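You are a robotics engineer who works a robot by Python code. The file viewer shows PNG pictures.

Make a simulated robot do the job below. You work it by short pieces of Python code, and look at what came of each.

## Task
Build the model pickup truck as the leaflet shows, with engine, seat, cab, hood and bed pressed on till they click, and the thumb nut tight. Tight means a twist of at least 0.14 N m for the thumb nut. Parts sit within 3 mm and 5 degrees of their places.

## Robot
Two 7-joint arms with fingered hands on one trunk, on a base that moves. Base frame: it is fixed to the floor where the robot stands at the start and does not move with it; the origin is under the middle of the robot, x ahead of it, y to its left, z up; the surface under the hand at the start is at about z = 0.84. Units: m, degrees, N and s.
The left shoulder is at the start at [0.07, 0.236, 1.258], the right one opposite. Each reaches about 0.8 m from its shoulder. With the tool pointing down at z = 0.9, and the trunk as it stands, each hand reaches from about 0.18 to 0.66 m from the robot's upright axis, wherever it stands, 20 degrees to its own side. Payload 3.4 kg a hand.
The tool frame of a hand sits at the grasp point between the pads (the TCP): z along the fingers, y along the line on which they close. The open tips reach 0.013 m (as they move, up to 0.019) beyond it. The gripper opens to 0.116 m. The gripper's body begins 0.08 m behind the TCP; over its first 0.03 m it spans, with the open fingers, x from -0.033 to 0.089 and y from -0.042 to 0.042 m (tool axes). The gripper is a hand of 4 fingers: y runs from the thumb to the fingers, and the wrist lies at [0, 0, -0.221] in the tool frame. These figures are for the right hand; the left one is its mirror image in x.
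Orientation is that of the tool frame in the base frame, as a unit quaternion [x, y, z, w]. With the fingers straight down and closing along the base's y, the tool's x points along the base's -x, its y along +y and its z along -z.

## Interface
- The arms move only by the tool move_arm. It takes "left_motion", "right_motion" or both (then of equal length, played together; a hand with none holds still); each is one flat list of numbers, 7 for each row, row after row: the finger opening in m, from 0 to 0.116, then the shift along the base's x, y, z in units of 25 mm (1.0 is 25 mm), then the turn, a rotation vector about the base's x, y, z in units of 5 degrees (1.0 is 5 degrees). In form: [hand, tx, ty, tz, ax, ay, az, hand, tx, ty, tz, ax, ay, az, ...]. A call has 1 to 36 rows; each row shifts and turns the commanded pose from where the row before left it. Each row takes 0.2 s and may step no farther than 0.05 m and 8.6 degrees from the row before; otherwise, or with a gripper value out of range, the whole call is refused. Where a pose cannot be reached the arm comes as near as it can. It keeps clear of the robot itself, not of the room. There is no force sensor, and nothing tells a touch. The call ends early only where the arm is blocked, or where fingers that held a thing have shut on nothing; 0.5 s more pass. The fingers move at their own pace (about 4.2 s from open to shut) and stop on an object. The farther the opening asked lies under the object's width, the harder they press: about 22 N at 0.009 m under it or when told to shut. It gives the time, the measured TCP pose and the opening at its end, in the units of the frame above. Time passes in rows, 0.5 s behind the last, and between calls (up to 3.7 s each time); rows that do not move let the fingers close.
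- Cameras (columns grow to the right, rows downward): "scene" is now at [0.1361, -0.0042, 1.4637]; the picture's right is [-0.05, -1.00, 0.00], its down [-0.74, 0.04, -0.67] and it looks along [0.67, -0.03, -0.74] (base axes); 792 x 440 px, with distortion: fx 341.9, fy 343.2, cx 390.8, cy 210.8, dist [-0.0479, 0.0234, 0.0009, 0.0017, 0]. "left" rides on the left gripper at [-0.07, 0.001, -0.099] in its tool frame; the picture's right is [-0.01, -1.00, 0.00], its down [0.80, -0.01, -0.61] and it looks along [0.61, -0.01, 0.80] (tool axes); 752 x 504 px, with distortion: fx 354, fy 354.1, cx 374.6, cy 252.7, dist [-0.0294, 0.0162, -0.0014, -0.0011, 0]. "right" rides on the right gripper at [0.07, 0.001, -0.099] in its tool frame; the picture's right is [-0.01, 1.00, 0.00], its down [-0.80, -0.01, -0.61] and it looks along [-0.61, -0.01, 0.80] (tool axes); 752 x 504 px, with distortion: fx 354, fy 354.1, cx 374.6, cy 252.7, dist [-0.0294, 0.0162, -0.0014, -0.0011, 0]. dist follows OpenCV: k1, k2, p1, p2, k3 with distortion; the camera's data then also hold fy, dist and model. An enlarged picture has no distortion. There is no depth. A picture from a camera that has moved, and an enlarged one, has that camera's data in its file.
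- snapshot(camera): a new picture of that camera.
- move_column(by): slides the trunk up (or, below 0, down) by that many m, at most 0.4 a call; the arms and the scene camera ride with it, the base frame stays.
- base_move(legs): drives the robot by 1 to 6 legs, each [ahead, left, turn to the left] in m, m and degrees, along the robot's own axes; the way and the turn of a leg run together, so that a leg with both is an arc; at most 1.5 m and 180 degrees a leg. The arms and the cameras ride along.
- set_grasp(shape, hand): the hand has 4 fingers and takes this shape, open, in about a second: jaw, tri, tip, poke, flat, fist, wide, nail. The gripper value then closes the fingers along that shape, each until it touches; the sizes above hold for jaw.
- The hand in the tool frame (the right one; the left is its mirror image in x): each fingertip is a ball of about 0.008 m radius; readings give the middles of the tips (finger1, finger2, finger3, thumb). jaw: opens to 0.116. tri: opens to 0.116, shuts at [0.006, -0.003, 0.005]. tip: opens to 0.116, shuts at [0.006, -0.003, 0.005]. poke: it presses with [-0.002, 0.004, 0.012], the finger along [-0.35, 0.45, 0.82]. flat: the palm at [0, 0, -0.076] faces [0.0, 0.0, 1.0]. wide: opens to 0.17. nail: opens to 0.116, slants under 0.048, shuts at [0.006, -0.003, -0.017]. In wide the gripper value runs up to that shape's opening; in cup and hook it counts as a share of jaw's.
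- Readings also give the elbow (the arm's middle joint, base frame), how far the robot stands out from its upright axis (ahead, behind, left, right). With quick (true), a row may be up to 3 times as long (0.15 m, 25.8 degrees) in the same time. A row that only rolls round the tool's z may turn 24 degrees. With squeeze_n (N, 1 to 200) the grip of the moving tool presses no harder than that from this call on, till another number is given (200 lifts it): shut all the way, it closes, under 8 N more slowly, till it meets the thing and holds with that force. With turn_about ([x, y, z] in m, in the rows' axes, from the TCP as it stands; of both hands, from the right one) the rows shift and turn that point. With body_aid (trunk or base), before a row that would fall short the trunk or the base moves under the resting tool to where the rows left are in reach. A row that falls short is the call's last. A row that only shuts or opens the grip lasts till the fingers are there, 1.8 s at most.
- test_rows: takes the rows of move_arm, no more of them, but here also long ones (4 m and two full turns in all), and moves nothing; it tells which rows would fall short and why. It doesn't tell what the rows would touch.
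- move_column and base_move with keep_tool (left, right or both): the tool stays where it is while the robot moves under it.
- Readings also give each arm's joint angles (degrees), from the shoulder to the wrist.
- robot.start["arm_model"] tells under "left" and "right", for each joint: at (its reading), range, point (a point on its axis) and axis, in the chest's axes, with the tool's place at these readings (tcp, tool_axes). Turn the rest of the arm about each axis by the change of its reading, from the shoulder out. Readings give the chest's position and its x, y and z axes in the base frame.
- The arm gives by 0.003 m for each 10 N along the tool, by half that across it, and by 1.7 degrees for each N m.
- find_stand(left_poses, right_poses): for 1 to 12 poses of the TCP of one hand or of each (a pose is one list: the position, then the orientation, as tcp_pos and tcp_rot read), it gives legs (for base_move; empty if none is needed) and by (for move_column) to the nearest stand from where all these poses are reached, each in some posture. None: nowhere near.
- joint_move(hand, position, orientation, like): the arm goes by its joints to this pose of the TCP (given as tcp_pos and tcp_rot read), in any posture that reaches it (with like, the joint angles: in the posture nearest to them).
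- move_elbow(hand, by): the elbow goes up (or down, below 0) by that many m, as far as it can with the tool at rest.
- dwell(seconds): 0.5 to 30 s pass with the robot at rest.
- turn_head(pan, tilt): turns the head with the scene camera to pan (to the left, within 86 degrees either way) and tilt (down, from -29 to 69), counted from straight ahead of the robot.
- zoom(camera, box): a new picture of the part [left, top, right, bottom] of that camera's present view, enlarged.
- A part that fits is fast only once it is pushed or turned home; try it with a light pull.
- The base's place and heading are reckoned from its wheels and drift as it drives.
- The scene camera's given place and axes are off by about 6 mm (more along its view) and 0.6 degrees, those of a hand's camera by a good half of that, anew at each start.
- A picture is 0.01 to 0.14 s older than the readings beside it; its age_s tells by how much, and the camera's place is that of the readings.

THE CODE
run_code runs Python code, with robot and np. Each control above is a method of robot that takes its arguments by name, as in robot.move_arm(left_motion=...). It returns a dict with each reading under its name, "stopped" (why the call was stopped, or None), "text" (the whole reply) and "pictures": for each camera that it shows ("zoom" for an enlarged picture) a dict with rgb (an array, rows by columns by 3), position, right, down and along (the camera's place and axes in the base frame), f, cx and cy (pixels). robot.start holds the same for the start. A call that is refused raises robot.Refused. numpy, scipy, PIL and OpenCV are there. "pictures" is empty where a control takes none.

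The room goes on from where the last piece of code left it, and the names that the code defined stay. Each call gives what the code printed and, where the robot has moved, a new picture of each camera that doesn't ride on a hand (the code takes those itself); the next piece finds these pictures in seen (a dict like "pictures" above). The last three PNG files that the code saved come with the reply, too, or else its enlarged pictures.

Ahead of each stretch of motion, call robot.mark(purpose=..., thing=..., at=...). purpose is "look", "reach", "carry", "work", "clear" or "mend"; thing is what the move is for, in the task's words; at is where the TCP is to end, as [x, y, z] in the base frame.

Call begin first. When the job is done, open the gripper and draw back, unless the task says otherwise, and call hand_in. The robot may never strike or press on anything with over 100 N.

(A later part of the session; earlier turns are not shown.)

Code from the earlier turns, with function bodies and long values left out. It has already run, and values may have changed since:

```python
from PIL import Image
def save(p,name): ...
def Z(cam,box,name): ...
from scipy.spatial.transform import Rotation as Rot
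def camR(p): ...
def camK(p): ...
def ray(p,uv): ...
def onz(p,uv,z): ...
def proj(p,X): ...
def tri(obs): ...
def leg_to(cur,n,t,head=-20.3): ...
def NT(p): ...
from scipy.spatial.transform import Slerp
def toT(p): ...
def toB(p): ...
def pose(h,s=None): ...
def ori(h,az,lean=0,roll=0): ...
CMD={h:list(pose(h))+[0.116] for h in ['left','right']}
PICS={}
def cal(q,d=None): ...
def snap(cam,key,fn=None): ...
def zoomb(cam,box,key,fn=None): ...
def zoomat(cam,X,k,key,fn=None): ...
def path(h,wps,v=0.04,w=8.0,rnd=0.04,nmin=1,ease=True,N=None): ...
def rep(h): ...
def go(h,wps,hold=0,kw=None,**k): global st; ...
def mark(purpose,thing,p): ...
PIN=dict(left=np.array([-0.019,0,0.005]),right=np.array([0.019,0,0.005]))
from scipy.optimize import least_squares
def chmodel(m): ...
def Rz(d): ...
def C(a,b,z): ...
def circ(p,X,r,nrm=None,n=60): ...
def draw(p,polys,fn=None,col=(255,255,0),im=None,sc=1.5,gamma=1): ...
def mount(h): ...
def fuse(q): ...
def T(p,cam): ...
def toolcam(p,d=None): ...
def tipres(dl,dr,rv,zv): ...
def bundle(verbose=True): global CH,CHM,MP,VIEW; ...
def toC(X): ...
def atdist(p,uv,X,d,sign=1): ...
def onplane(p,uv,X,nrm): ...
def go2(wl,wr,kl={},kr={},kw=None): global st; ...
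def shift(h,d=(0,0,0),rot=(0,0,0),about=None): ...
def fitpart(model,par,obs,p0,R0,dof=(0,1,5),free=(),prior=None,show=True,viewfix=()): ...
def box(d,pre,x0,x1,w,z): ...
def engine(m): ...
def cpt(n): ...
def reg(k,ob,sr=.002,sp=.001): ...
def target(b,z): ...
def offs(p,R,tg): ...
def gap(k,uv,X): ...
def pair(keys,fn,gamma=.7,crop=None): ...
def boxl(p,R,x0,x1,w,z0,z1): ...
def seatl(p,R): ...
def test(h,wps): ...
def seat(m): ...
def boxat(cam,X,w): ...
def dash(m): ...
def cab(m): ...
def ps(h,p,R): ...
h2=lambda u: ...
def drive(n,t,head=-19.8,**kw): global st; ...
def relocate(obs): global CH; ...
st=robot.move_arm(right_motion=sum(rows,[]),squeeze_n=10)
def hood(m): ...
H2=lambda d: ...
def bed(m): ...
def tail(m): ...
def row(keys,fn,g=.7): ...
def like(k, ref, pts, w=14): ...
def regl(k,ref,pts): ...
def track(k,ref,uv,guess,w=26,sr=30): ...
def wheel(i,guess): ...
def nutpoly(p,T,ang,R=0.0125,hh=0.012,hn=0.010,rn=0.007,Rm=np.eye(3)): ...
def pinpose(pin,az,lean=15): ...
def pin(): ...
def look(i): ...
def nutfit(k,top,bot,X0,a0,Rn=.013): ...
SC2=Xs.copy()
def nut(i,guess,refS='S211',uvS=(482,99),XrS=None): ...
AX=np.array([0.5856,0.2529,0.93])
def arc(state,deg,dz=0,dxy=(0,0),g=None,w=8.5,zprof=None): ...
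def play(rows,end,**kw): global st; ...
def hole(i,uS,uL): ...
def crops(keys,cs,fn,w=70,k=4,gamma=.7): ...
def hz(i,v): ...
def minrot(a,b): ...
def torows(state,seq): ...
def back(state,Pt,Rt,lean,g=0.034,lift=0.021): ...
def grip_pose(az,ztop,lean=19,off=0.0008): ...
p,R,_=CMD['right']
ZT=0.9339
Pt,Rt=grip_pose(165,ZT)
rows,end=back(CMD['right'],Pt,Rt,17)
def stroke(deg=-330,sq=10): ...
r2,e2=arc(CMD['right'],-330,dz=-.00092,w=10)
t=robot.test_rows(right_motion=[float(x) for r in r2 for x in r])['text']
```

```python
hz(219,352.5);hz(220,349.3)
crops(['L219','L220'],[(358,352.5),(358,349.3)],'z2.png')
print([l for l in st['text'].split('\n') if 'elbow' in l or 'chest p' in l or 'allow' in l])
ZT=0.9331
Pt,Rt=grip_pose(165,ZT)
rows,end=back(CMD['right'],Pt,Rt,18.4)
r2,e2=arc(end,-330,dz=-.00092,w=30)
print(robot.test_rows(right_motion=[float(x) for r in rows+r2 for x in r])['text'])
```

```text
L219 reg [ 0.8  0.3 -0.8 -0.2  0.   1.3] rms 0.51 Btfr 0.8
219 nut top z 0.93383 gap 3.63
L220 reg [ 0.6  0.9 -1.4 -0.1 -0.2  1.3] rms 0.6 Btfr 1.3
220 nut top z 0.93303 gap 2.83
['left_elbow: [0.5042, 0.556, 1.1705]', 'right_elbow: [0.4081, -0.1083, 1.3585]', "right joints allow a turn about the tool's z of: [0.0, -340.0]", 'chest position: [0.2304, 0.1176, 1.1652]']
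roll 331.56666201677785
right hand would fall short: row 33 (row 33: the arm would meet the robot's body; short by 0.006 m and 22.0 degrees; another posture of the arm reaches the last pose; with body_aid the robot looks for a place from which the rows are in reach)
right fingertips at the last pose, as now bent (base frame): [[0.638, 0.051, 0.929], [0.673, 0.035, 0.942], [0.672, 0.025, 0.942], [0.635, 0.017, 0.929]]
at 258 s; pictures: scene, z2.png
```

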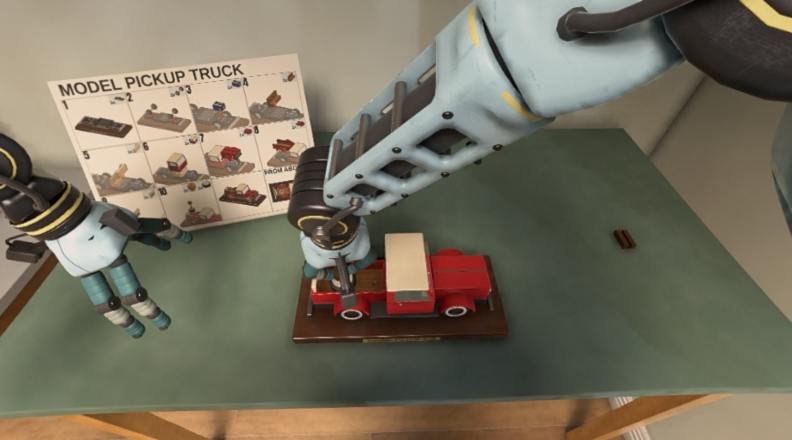

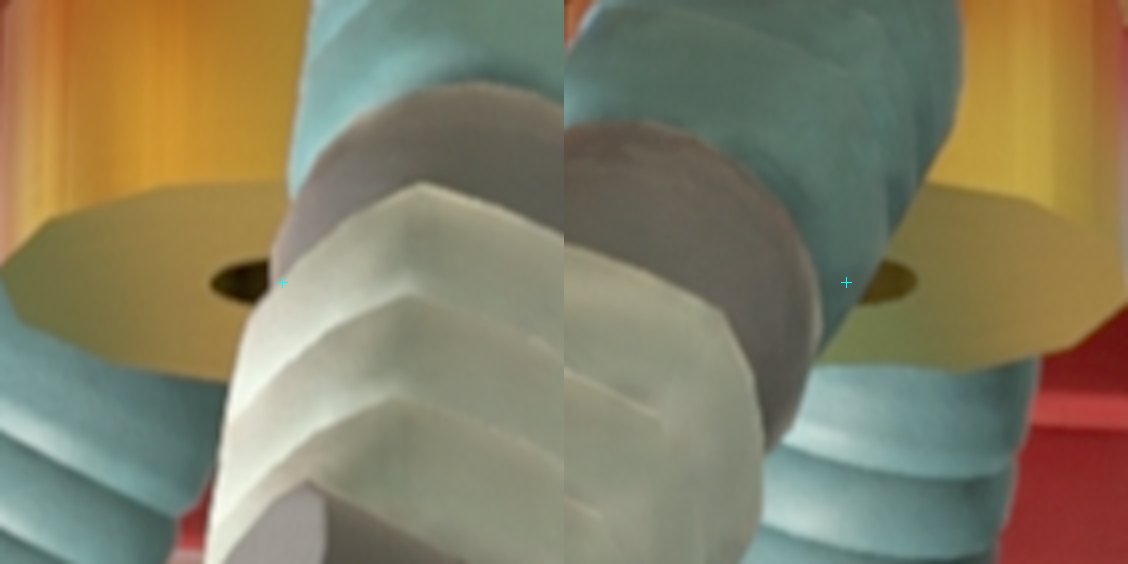

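```python
mark('work','thumb nut',end[0])
st=robot.move_arm(right_motion=[float(x) for r in rows[:18] for x in r]);print(st['stopped'],st['right_elbow'],st['right_joint angles'])
assert not st['stopped'] and 'short' not in st['text']
st=robot.move_elbow(hand='right',by=float(1.16-st['right_elbow'][2]));print(st['stopped'],st['right_elbow'],st['right_joint angles'])
p,R=pose('right');print((p-end[0])*1e3)
print(st['text'][-600:])
```

```text
None [0.4516, -0.202, 1.2847] [117.2, 3.1, -112.7, 101.4, -85.1, 67.0, -159.8]
None [0.4659, -0.2342, 1.1664] [90.1, 8.6, -89.1, 101.4, -107.9, 92.0, -162.7]
[ 2.576  -1.3378 21.8866]
_rot: [0.296, 0.942, -0.01, 0.157]
right_gripper_width: 0.0326
right_shape: jaw
right_fingertips: [[0.0197, 0.0244, 0.0056], [-0.0192, 0.0235, 0.0052], [-0.0191, -0.0234, 0.0051], [0.0191, -0.0242, 0.005]]
right_joint angles: [90.1, 8.6, -89.1, 101.4, -107.9, 92.0, -162.7]
right_elbow: [0.4659, -0.2342, 1.1664]
trunk travel left (down, up): [-0.674, 0.266]
robot x, y, heading: [0.225, 0.1195, -19.9]
stands out: [0.466, 0.263, 0.574, 0.304]
chest position: [0.2309, 0.1166, 1.1664]
chest axes: [[0.94, -0.3411, -0.0025], [0.3411, 0.94, -0.0014], [0.0028, 0.0005, 1.0]]
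head pan, tilt: [-2.9, 47.9]
at 264 s; pictures: scene
```

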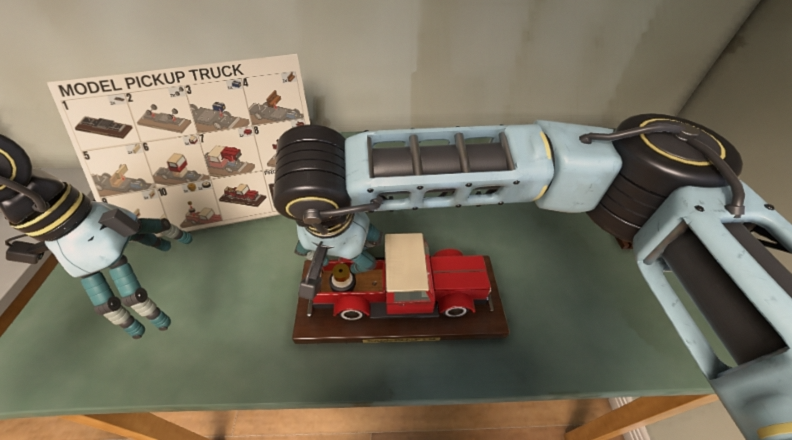

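```python
look(221)
play(rows[18:],end)
look(222)
Image.fromarray(PICS['L221']['rgb']).save('z2.png')
```

```text
t=265.0 right pos [0.602  0.2479 0.9401] err mm [ 1.4 -1.   0.8] rot err [ 0.04  0.13 -0.25] grip 0.0326 stopped None
at 265 s; pictures: scene, z1.png, z3.png, z2.png
```

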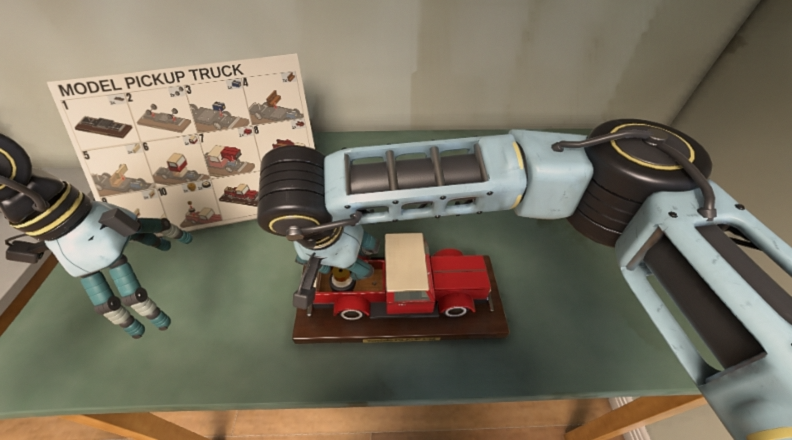

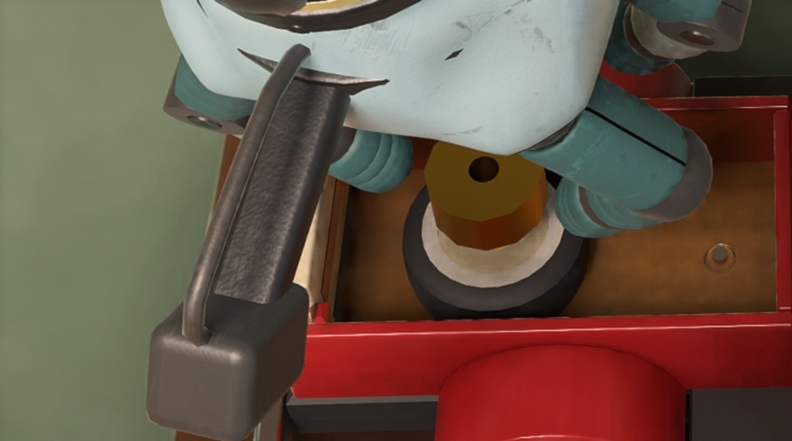

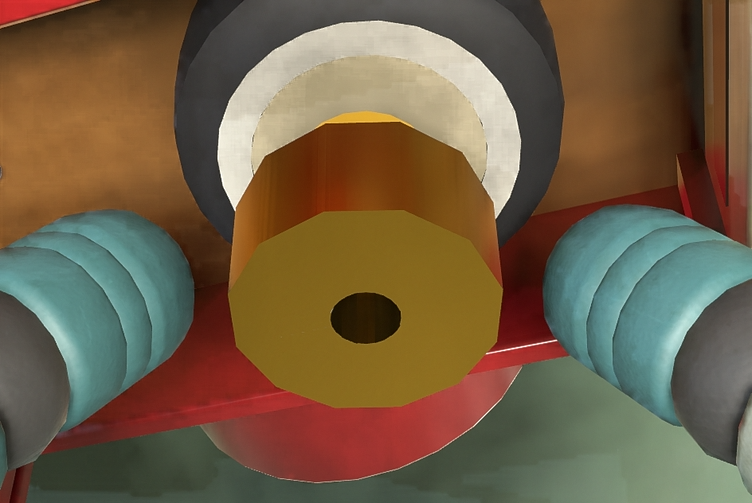

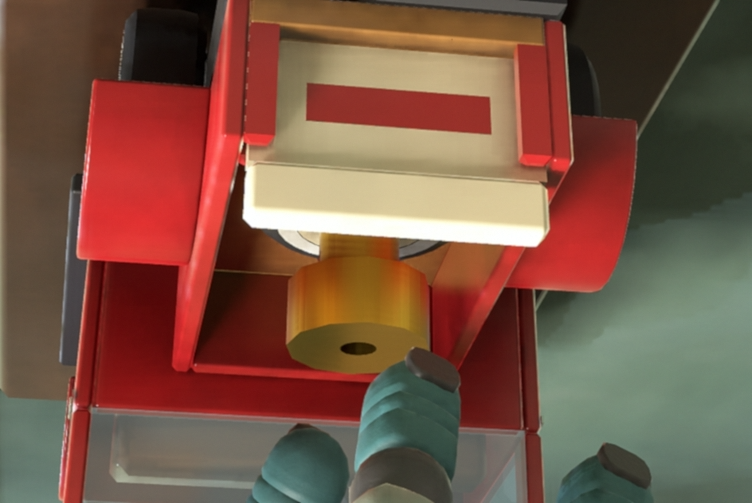

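```python
def stroke(deg=-300,sq=10,close=True):
    P,R,g=CMD['right']
    rows,end=arc([P,R,0.0],deg,dz=deg/360*0.001,w=8.58)
    t=robot.test_rows(right_motion=[float(x) for r in rows for x in r])['text']
    assert t.startswith('every'),t
    mark('work','thumb nut',end[0])
    if close: play([[0.0,0,0,0,0,0,0]],[P,R,0.0],squeeze_n=sq)
    play(rows,end)
    print([l for l in st['text'].split('\n') if 'right_fing' in l or 'right_joint' in l or 'right_elb' in l])
stroke();look(223)
```

```text
t=267.0 right pos [0.602  0.2473 0.9396] err mm [ 1.4 -1.6  0.3] rot err [ 0.04  0.13 -0.25] grip 0.0137 stopped None
t=274.7 right pos [0.5978 0.2652 0.94  ] err mm [1.2 1.3 1.5] rot err [-0.    0.04 -0.34] grip 0.0129 stopped None
['right_fingertips: [[0.0193, 0.0179, 0.0042], [-0.0187, 0.0052, 0.0041], [-0.0191, -0.0058, 0.0039], [0.018, -0.0163, 0.0046]]', 'right_joint angles: [102.6, 13.7, -104.6, 105.3, -95.8, 62.8, 139.9]', 'right_elbow: [0.4523, -0.2565, 1.2226]']
at 275 s; pictures: scene, z1.png, z2.png, z3.png
```

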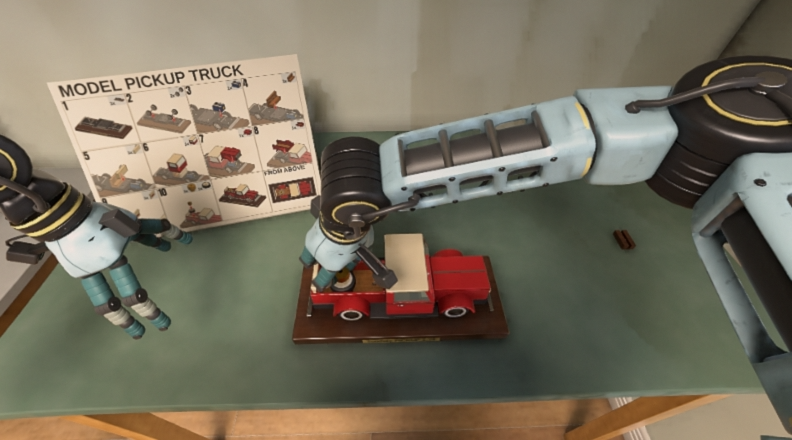

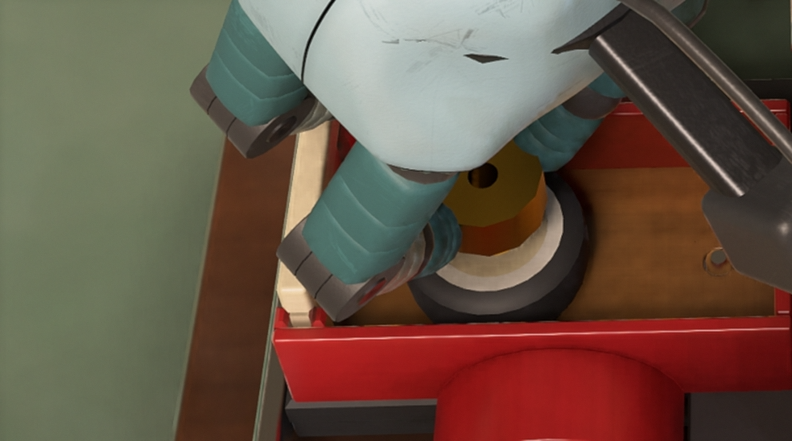

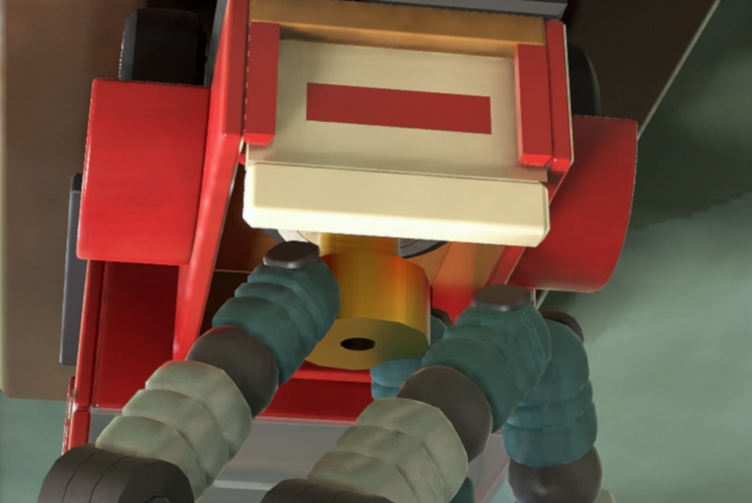

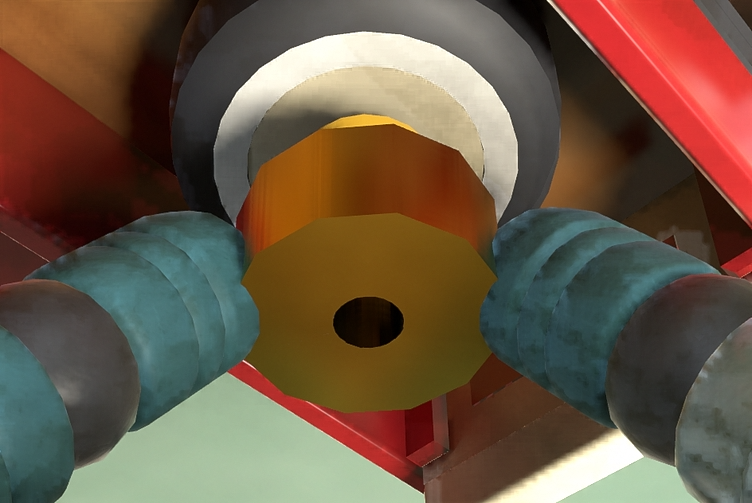

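```python
hz(221,348);ZT=hz(223,343.7)
def back(state,Pt,Rt,g=0.033,lift=0.022):
    P0,R0,_=state;zm=R0[:,2]+Rt[:,2];zm/=np.linalg.norm(zm);up=np.array([0,0,1.])
    Rb=minrot(R0[:,2],zm)@R0;Rc=minrot(Rt[:,2],zm)@Rt
    a=(Rot.from_matrix(Rc@Rb.T).as_rotvec(degrees=True)@-zm)%360
    s1=Slerp([0,1],Rot.from_matrix([R0,Rb]));s2=Slerp([0,1],Rot.from_matrix([Rc,Rt]))
    seq=[(P0,R0,g),(P0+up*lift*.45,s1(.25).as_matrix(),g),(P0+up*lift,Rb,g)]
    wt=np.r_[.5,np.ones(int(np.ceil(a/23.7))-1),.5];u=np.cumsum(wt)/wt.sum()
    for x in u: seq.append((P0+(Pt-P0)*x+up*lift,Rot.from_rotvec(-zm*a*x,degrees=True).as_matrix()@Rb,g))
    for x,y in ((.1,.6),(.45,1),(.8,1),(1,1)): seq.append((Pt+up*lift*(1-x),s2(y).as_matrix(),g))
    return torows(state,seq)
Pt,Rt=grip_pose(166,ZT)
rows,end=back(CMD['right'],Pt,Rt)
r2,e2=arc(end,-300,dz=-.0008,w=25)
t=robot.test_rows(right_motion=[float(x) for r in rows+r2 for x in r])['text'];print(t)
if t.startswith('every'):
    mark('work','thumb nut',end[0]);play(rows,end);print(st['right_elbow'],st['right_joint angles']);look(224)
```

```text
L221 reg [ 0.5  0.9 -1.1  0.1 -0.1  1.2] rms 0.53 Btfr 1.0
221 nut top z 0.93291 gap 2.71
L223 reg [ 0.6 -0.1 -0.7  0.2 -0.3  0.8] rms 0.58 Btrr 1.0
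223 nut top z 0.93219 gap 1.99
every row is in reach
right fingertips at the last pose, as now bent (base frame): [[0.629, 0.049, 0.929], [0.667, 0.053, 0.942], [0.672, 0.043, 0.942], [0.645, 0.018, 0.93]]
t=280.2 right pos [0.6012 0.2486 0.9397] err mm [ 0.5 -0.5  1.3] rot err [-0.13  0.29 -0.29] grip 0.033 stopped None
[0.4672, -0.1977, 1.2473] [109.5, 1.0, -109.4, 97.8, -90.9, 75.3, -159.4]
at 280 s; pictures: scene, z1.png, z2.png, z3.png
```

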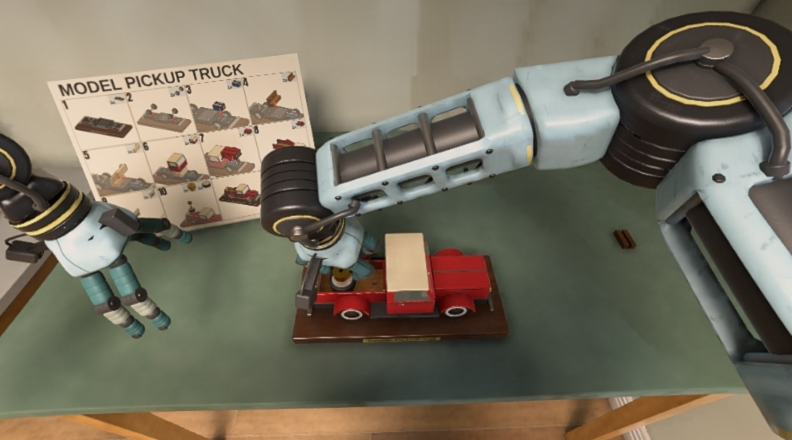

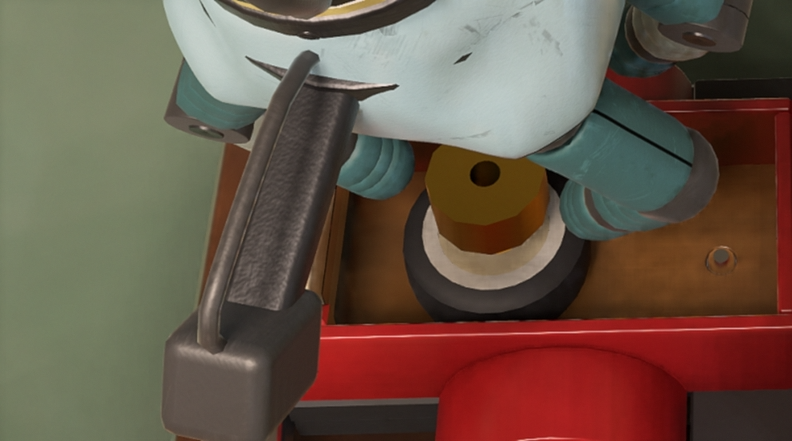

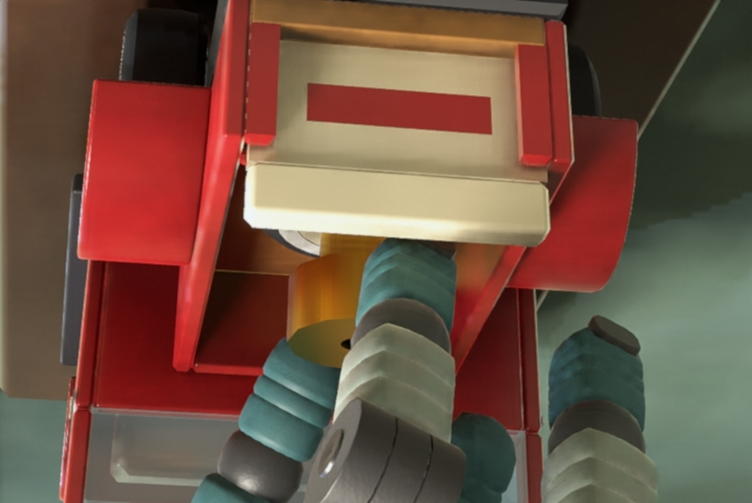

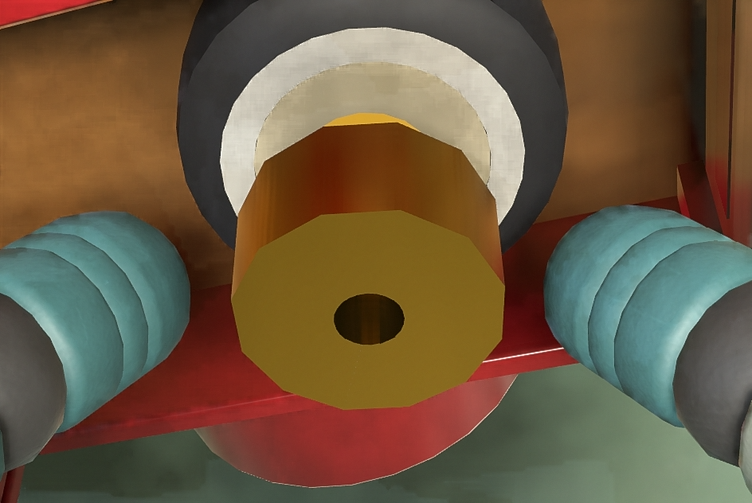

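```python
stroke();look(225)
```

```text
t=282.2 right pos [0.6013 0.2484 0.9397] err mm [ 0.6 -0.7  1.3] rot err [-0.01  0.18 -0.26] grip 0.0122 stopped None
t=289.9 right pos [0.5982 0.2632 0.9396] err mm [ 1.8 -0.9  2. ] rot err [-0.23  0.14 -0.54] grip 0.012 stopped None
['right_fingertips: [[0.0183, 0.0187, 0.0036], [-0.0189, 0.0071, 0.0035], [-0.0192, -0.0043, 0.0048], [0.0178, -0.0171, 0.0041]]', 'right_joint angles: [141.8, -11.6, -139.1, 105.2, -37.2, 23.2, 114.0]', 'right_elbow: [0.4078, -0.1217, 1.361]']
at 290 s; pictures: scene, z1.png, z2.png, z3.png
```

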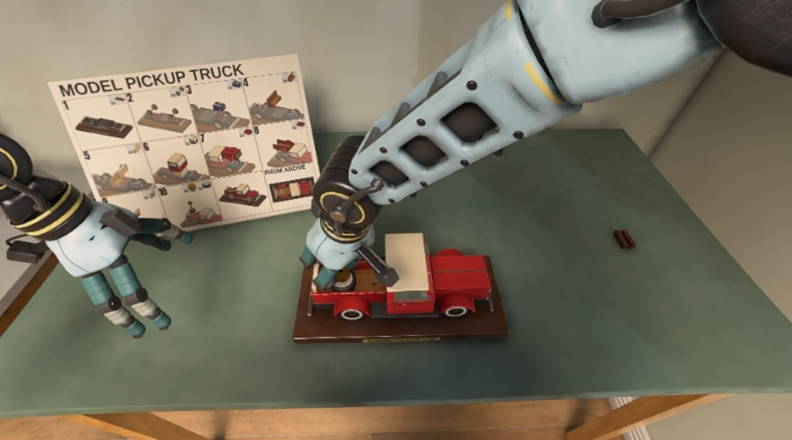

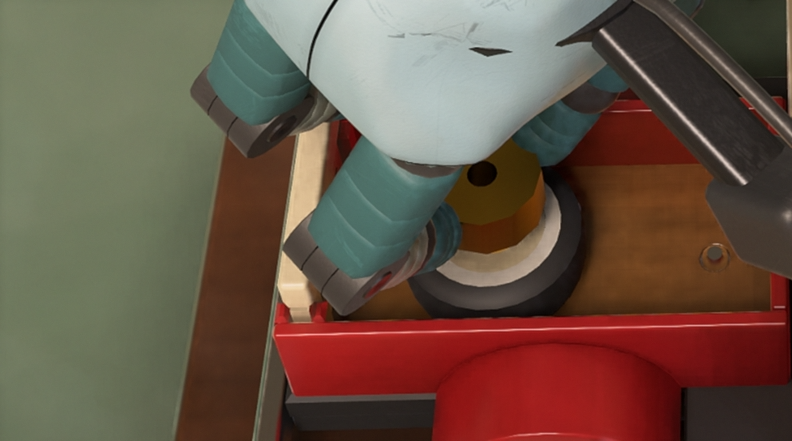

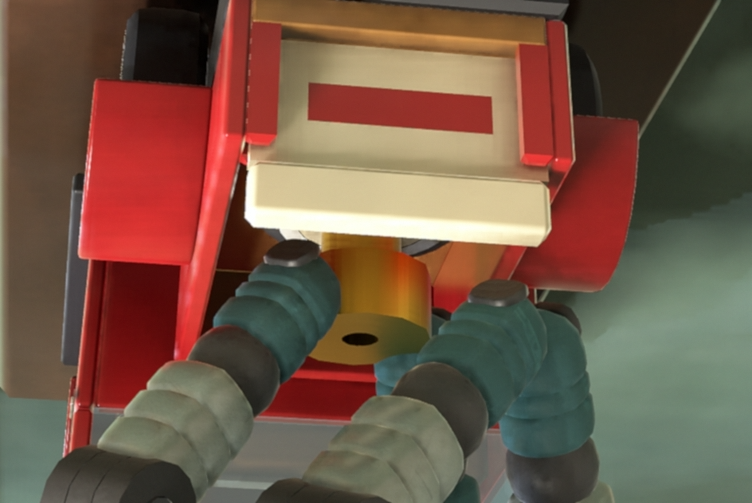

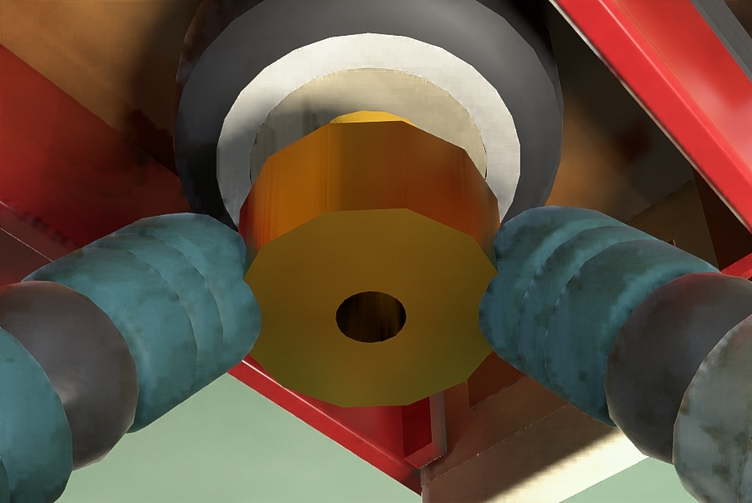

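```python
ZT=hz(225,338.8)
def regrip(az,ZT,i):
    global st
    Pt,Rt=grip_pose(az,ZT)
    rows,end=back(CMD['right'],Pt,Rt)
    r2,e2=arc(end,-300,dz=-.0008,w=25)
    t=robot.test_rows(right_motion=[float(x) for r in rows+r2 for x in r])['text'];print(t)
    mark('work','thumb nut',end[0])
    if t.startswith('every') and st['right_elbow'][2]<1.3: play(rows,end)
    else:
        st=robot.move_arm(right_motion=[float(x) for r in rows[:-4] for x in r])
        assert not st['stopped'] and 'short' not in st['text'],st['text']
        st=robot.move_elbow(hand='right',by=float(1.15-st['right_elbow'][2]))
        p,R=pose('right');assert np.linalg.norm((p-end[0])[:2])<0.004,(p-end[0])
        play(rows[-4:],end)
    print(st['right_elbow'],st['right_joint angles']);look(i)
regrip(166,ZT-0.0003,226)
```

```text
L225 reg [ 0.4 -0.2 -0.6  0.1 -0.1  0.9] rms 0.63 Btrr 1.1
225 nut top z 0.93139 gap 1.19
every row is in reach
right fingertips at the last pose, as now bent (base frame): [[0.629, 0.049, 0.929], [0.666, 0.054, 0.942], [0.671, 0.045, 0.942], [0.645, 0.018, 0.93]]
t=297.1 right pos [0.602  0.2482 0.9402] err mm [ 1.3 -1.   2.9] rot err [-0.18  0.27 -0.66] grip 0.0328 stopped None
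[0.4726, -0.2162, 1.1665] [89.9, 4.8, -92.6, 97.8, -108.4, 93.3, -162.1]
at 297 s; pictures: scene, z1.png, z2.png, z3.png
```

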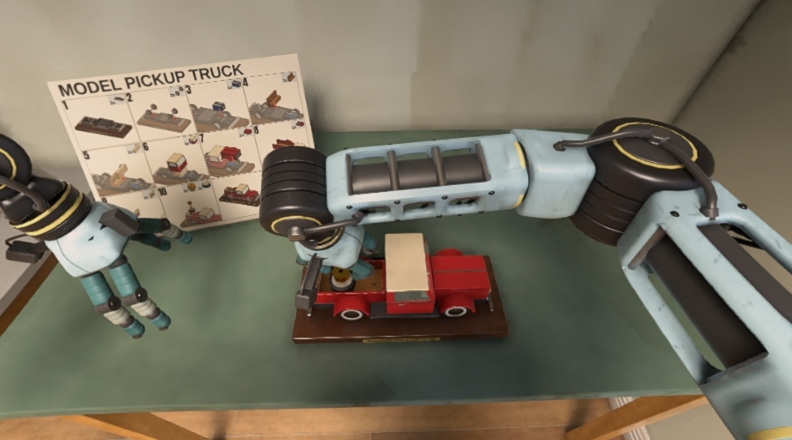

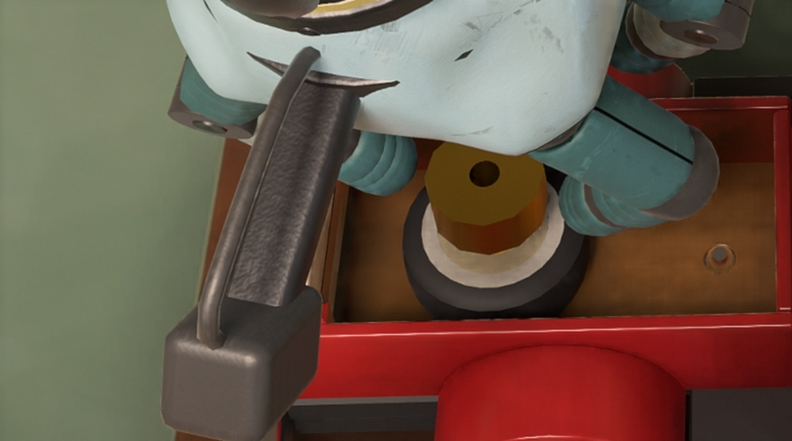

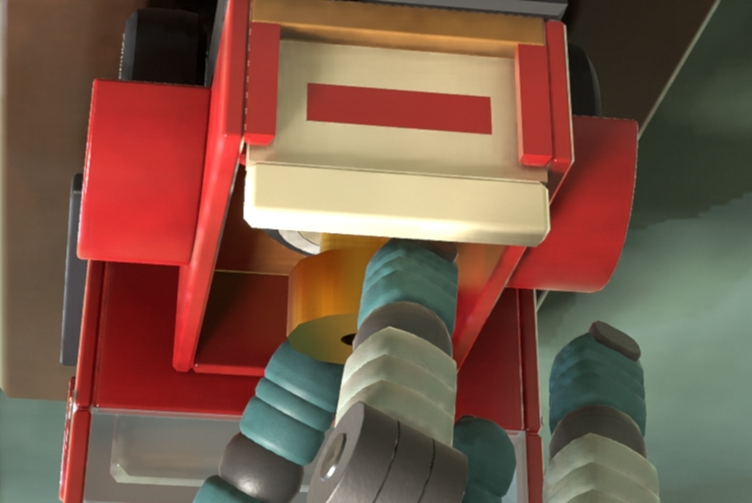

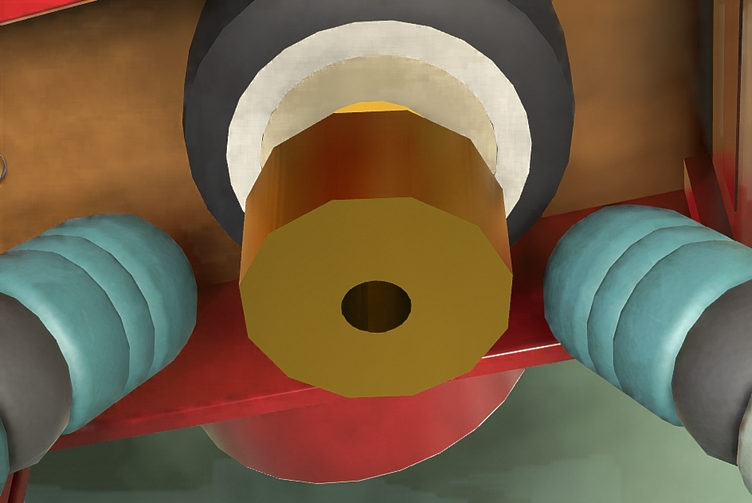

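```python
P,R,g=CMD['right']
rows,end=arc([P,R,0.0],-190,dz=-0.0005,w=8.58)
mark('work','thumb nut',end[0])
play([[g,*(toB(np.array([0,0.0004,-0.0016]))/.025),0,0,0],[0.0,0,0,0,0,0,0]]+rows,end,squeeze_n=10)
print([l for l in st['text'].split('\n') if 'right_fing' in l or 'right_joint' in l or 'right_elb' in l]);look(227)
```

```text
t=304.2 right pos [0.5724 0.2585 0.9388] err mm [ 1.  -0.7  2. ] rot err [-0.14  0.18 -0.74] grip 0.0128 stopped None
['right_fingertips: [[0.0194, 0.0166, 0.0052], [-0.0184, 0.007, 0.0041], [-0.0186, -0.0047, 0.0037], [0.0185, -0.0177, 0.0036]]', 'right_joint angles: [87.8, 7.8, -90.6, 80.3, -73.1, 86.4, 6.8]', 'right_elbow: [0.467, -0.2342, 1.1547]']
at 304 s; pictures: scene, z1.png, z2.png, z3.png
```

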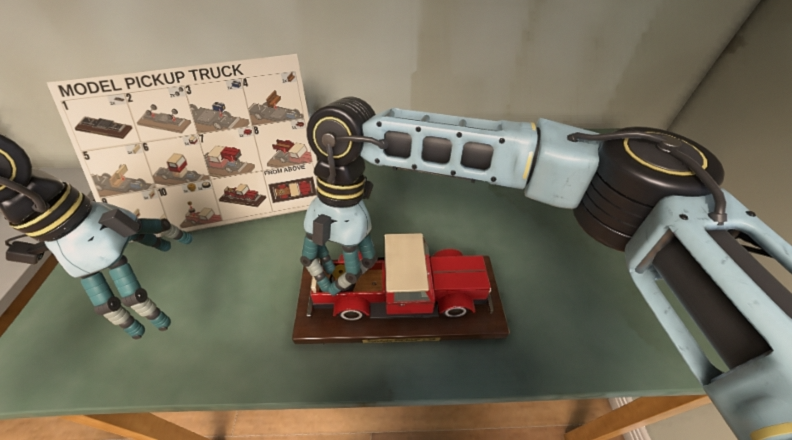

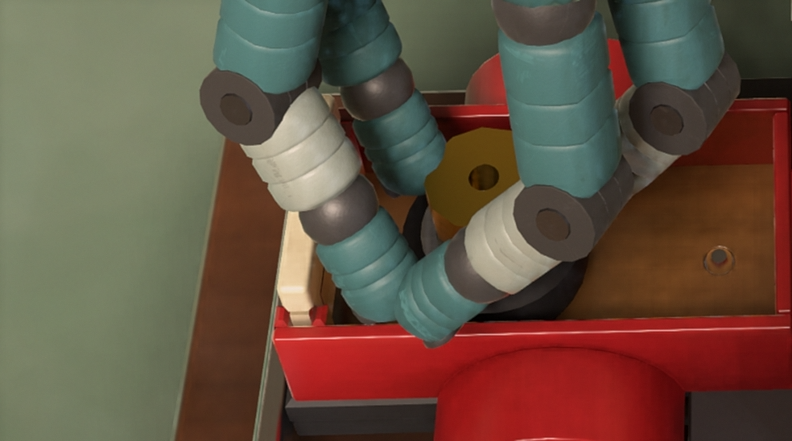

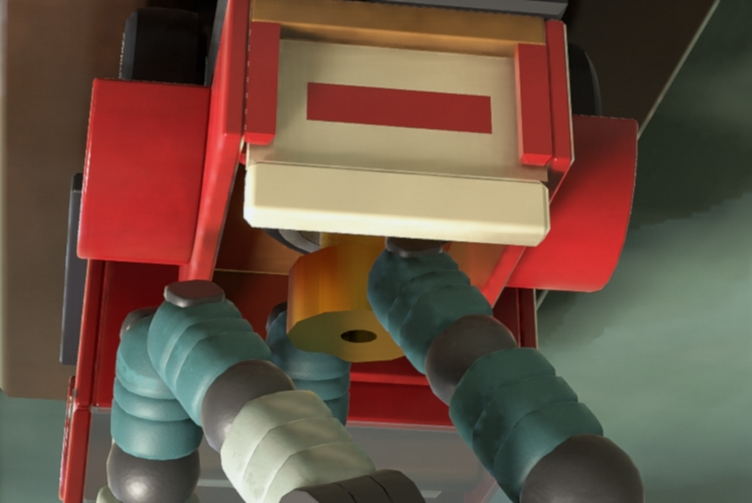

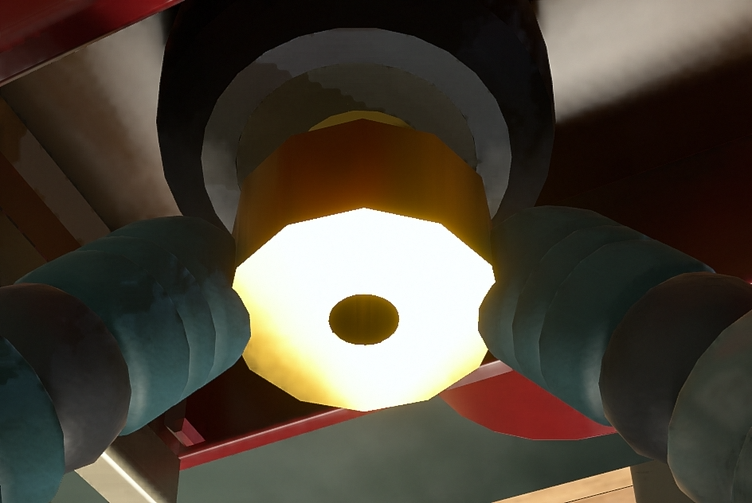

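```python
hz(227,335.5)
def nang(k,top,z):
    W=np.array([onz(PICS[k],u,z) for u in top])
    f=lambda x:np.hypot(*(W[:,:2]-x[:2]).T)-x[2]
    x=least_squares(f,np.r_[SC2[:2],.013],x_scale=.001).x;d=W[:,:2]-x[:2]
    a=np.degrees(np.angle(np.exp(12j*np.arctan2(d[:,1],d[:,0])).mean()))/12%30;print(k,'vertex angle',round(a,1),'R',round(x[2]*1e3,1));return a
nang('R226',[(335,200),(412,197),(479,224),(512,272),(509,327),(476,371),(417,395),(351,397),(290,377),(249,337),(239,284),(272,232)],.9314)
nang('R227',[(364,207),(441,223),(491,266),(476,370),(425,401),(362,410),(299,400),(251,369),(236,267),(288,223)],.9308)
P,R,g=CMD['right']
rows,end=arc([P,R,0.0],-25,dz=-0.0008,w=5)
mark('work','thumb nut',end[0])
play([[0.0,0,0,0,0,0,0]]*3+rows,end,squeeze_n=200)
print([l for l in st['text'].split('\n') if 'right_fing' in l or 'right_joint' in l]);look(228)
```

```text
L227 reg [ 0.5 -0.1 -0.8  0.2 -0.1  1. ] rms 0.74 Btrr 1.4
227 nut top z 0.93076 gap 0.56
R226 vertex angle 2.8 R 13.1
R227 vertex angle 4.3 R 13.2
t=306.5 right pos [0.5769 0.2639 0.938 ] err mm [ 1.5 -0.7  2. ] rot err [-0.2   0.22 -0.25] grip 0.0133 stopped None
['right_fingertips: [[0.0193, 0.0164, 0.0035], [-0.0184, 0.007, 0.0041], [-0.0192, -0.003, 0.0044], [0.0177, -0.0175, 0.0037]]', 'right_joint angles: [88.3, 12.9, -91.3, 88.0, -75.7, 77.7, 32.9]']
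at 306 s; pictures: scene, z1.png, z2.png, z3.png
```

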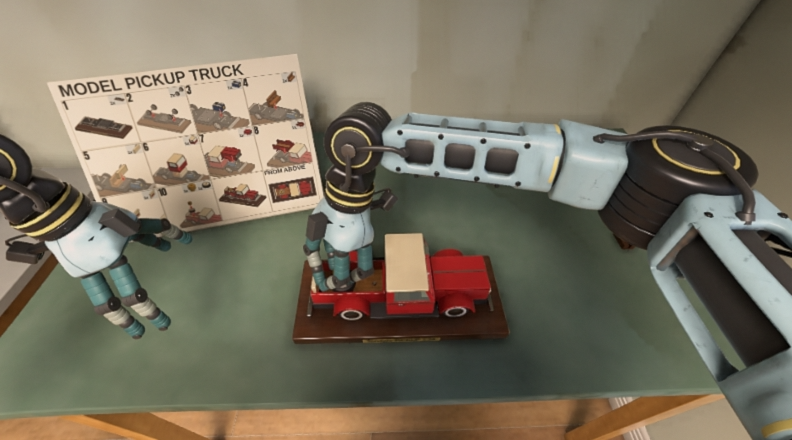

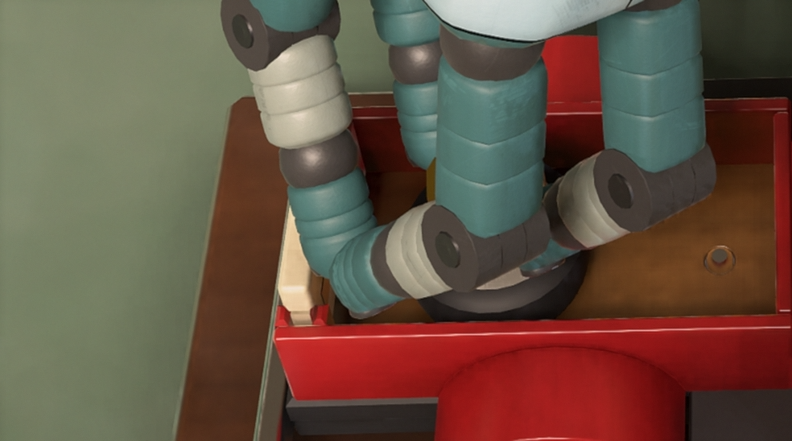

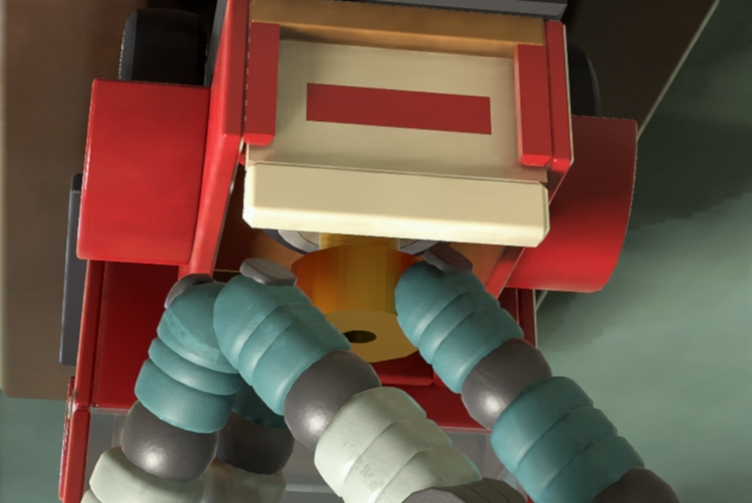

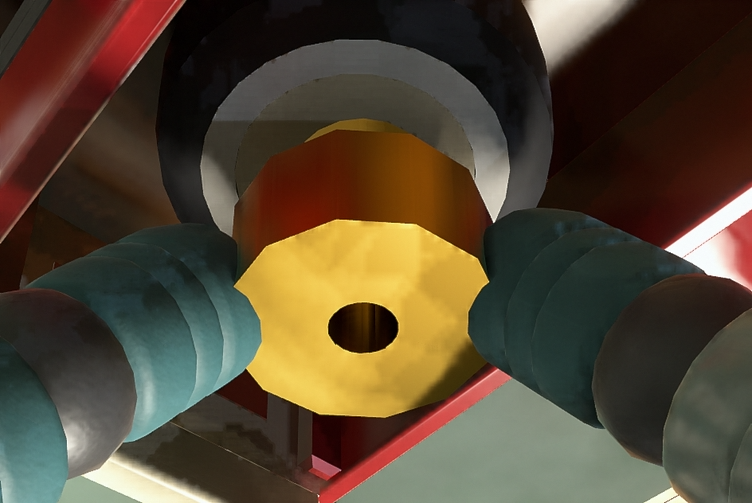

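```python
nang('R228',[(336,219),(415,224),(476,260),(448,399),(386,417),(321,414),(265,390),(235,287),(266,244)],.9308)
P,R,g=CMD['right']
rows,end=arc([P,R,0.0],-30,dz=0,w=5)
mark('work','thumb nut',end[0])
play(rows,end)
print([l for l in st['text'].split('\n') if 'right_fing' in l or 'right_joint' in l]);look(229)
```

```text
R228 vertex angle 20.0 R 13.1
t=308.5 right pos [0.5825 0.2715 0.9371] err mm [-0.1  3.3  1.1] rot err [ 0.01 -0.21 -0.28] grip 0.0137 stopped None
['right_fingertips: [[0.0193, 0.0164, 0.0035], [-0.0184, 0.007, 0.0041], [-0.0192, -0.003, 0.0044], [0.0185, -0.0179, 0.0045]]', 'right_joint angles: [91.9, 16.8, -95.2, 97.2, -82.0, 67.1, 68.2]']
at 308 s; pictures: scene, z1.png, z2.png, z3.png
```

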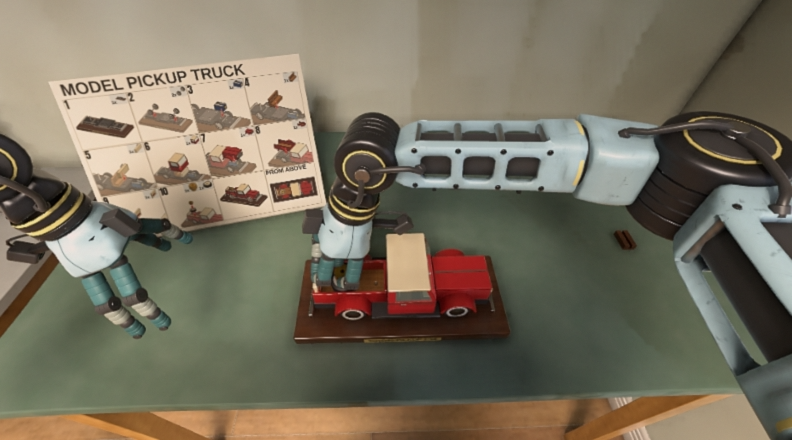

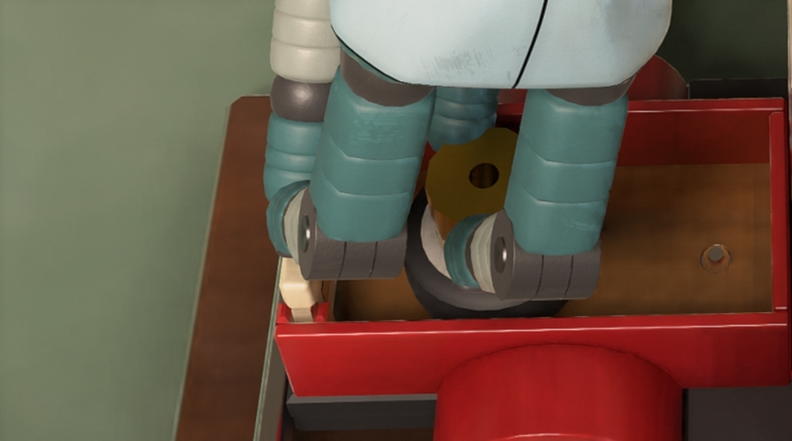

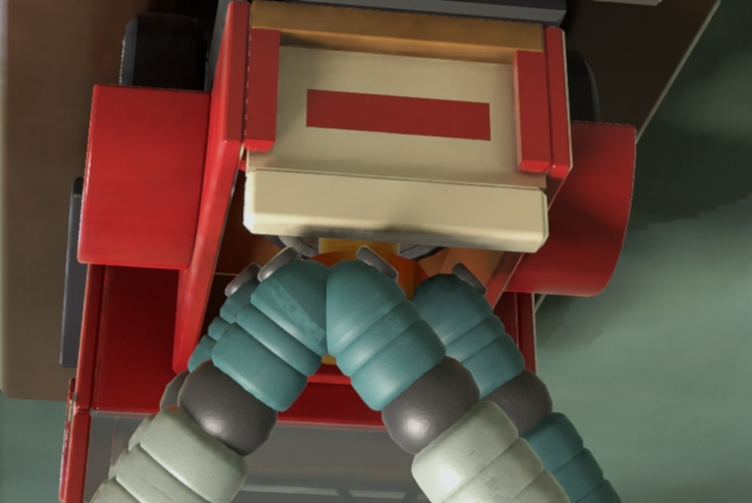

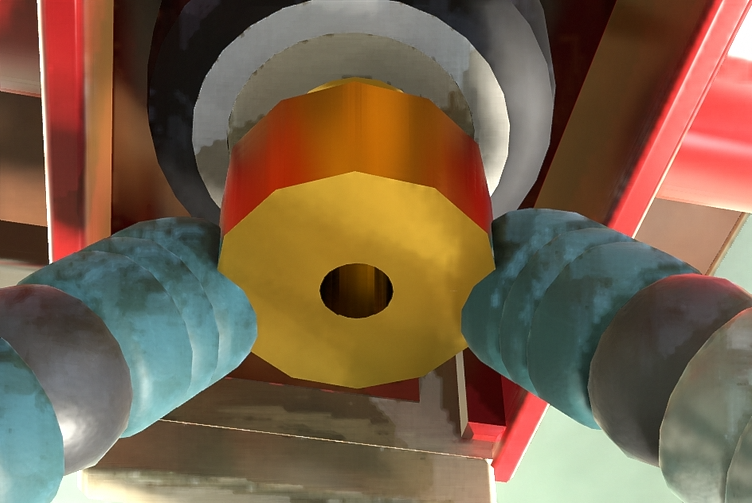

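```python
nang('R229',[(355,171),(435,187),(487,231),(419,377),(355,387),(291,377),(224,233),(276,187)],.9308)
snap('right','RF0');snap('scene','SF0');snap('left','LF0');st0=st
mark('clear','thumb nut',CMD['right'][0])
go('right',[(None,None,0.033)],hold=1)
snap('right','RF1');snap('scene','SF1');snap('left','LF1')
print(st['right_joint angles'])
look(230);pair(['RF0','RF1'],'z1.png')
```

```text
R229 vertex angle 10.1 R 13.2
t=309.8 right pos [0.583  0.2683 0.9374] err mm [0.4 0.2 1.4] rot err [-0.15 -0.23 -0.44] grip 0.0333 stopped None
[92.0, 16.9, -95.3, 97.2, -82.1, 67.4, 68.3]
at 310 s; pictures: scene, z2.png, z3.png, z1.png
```

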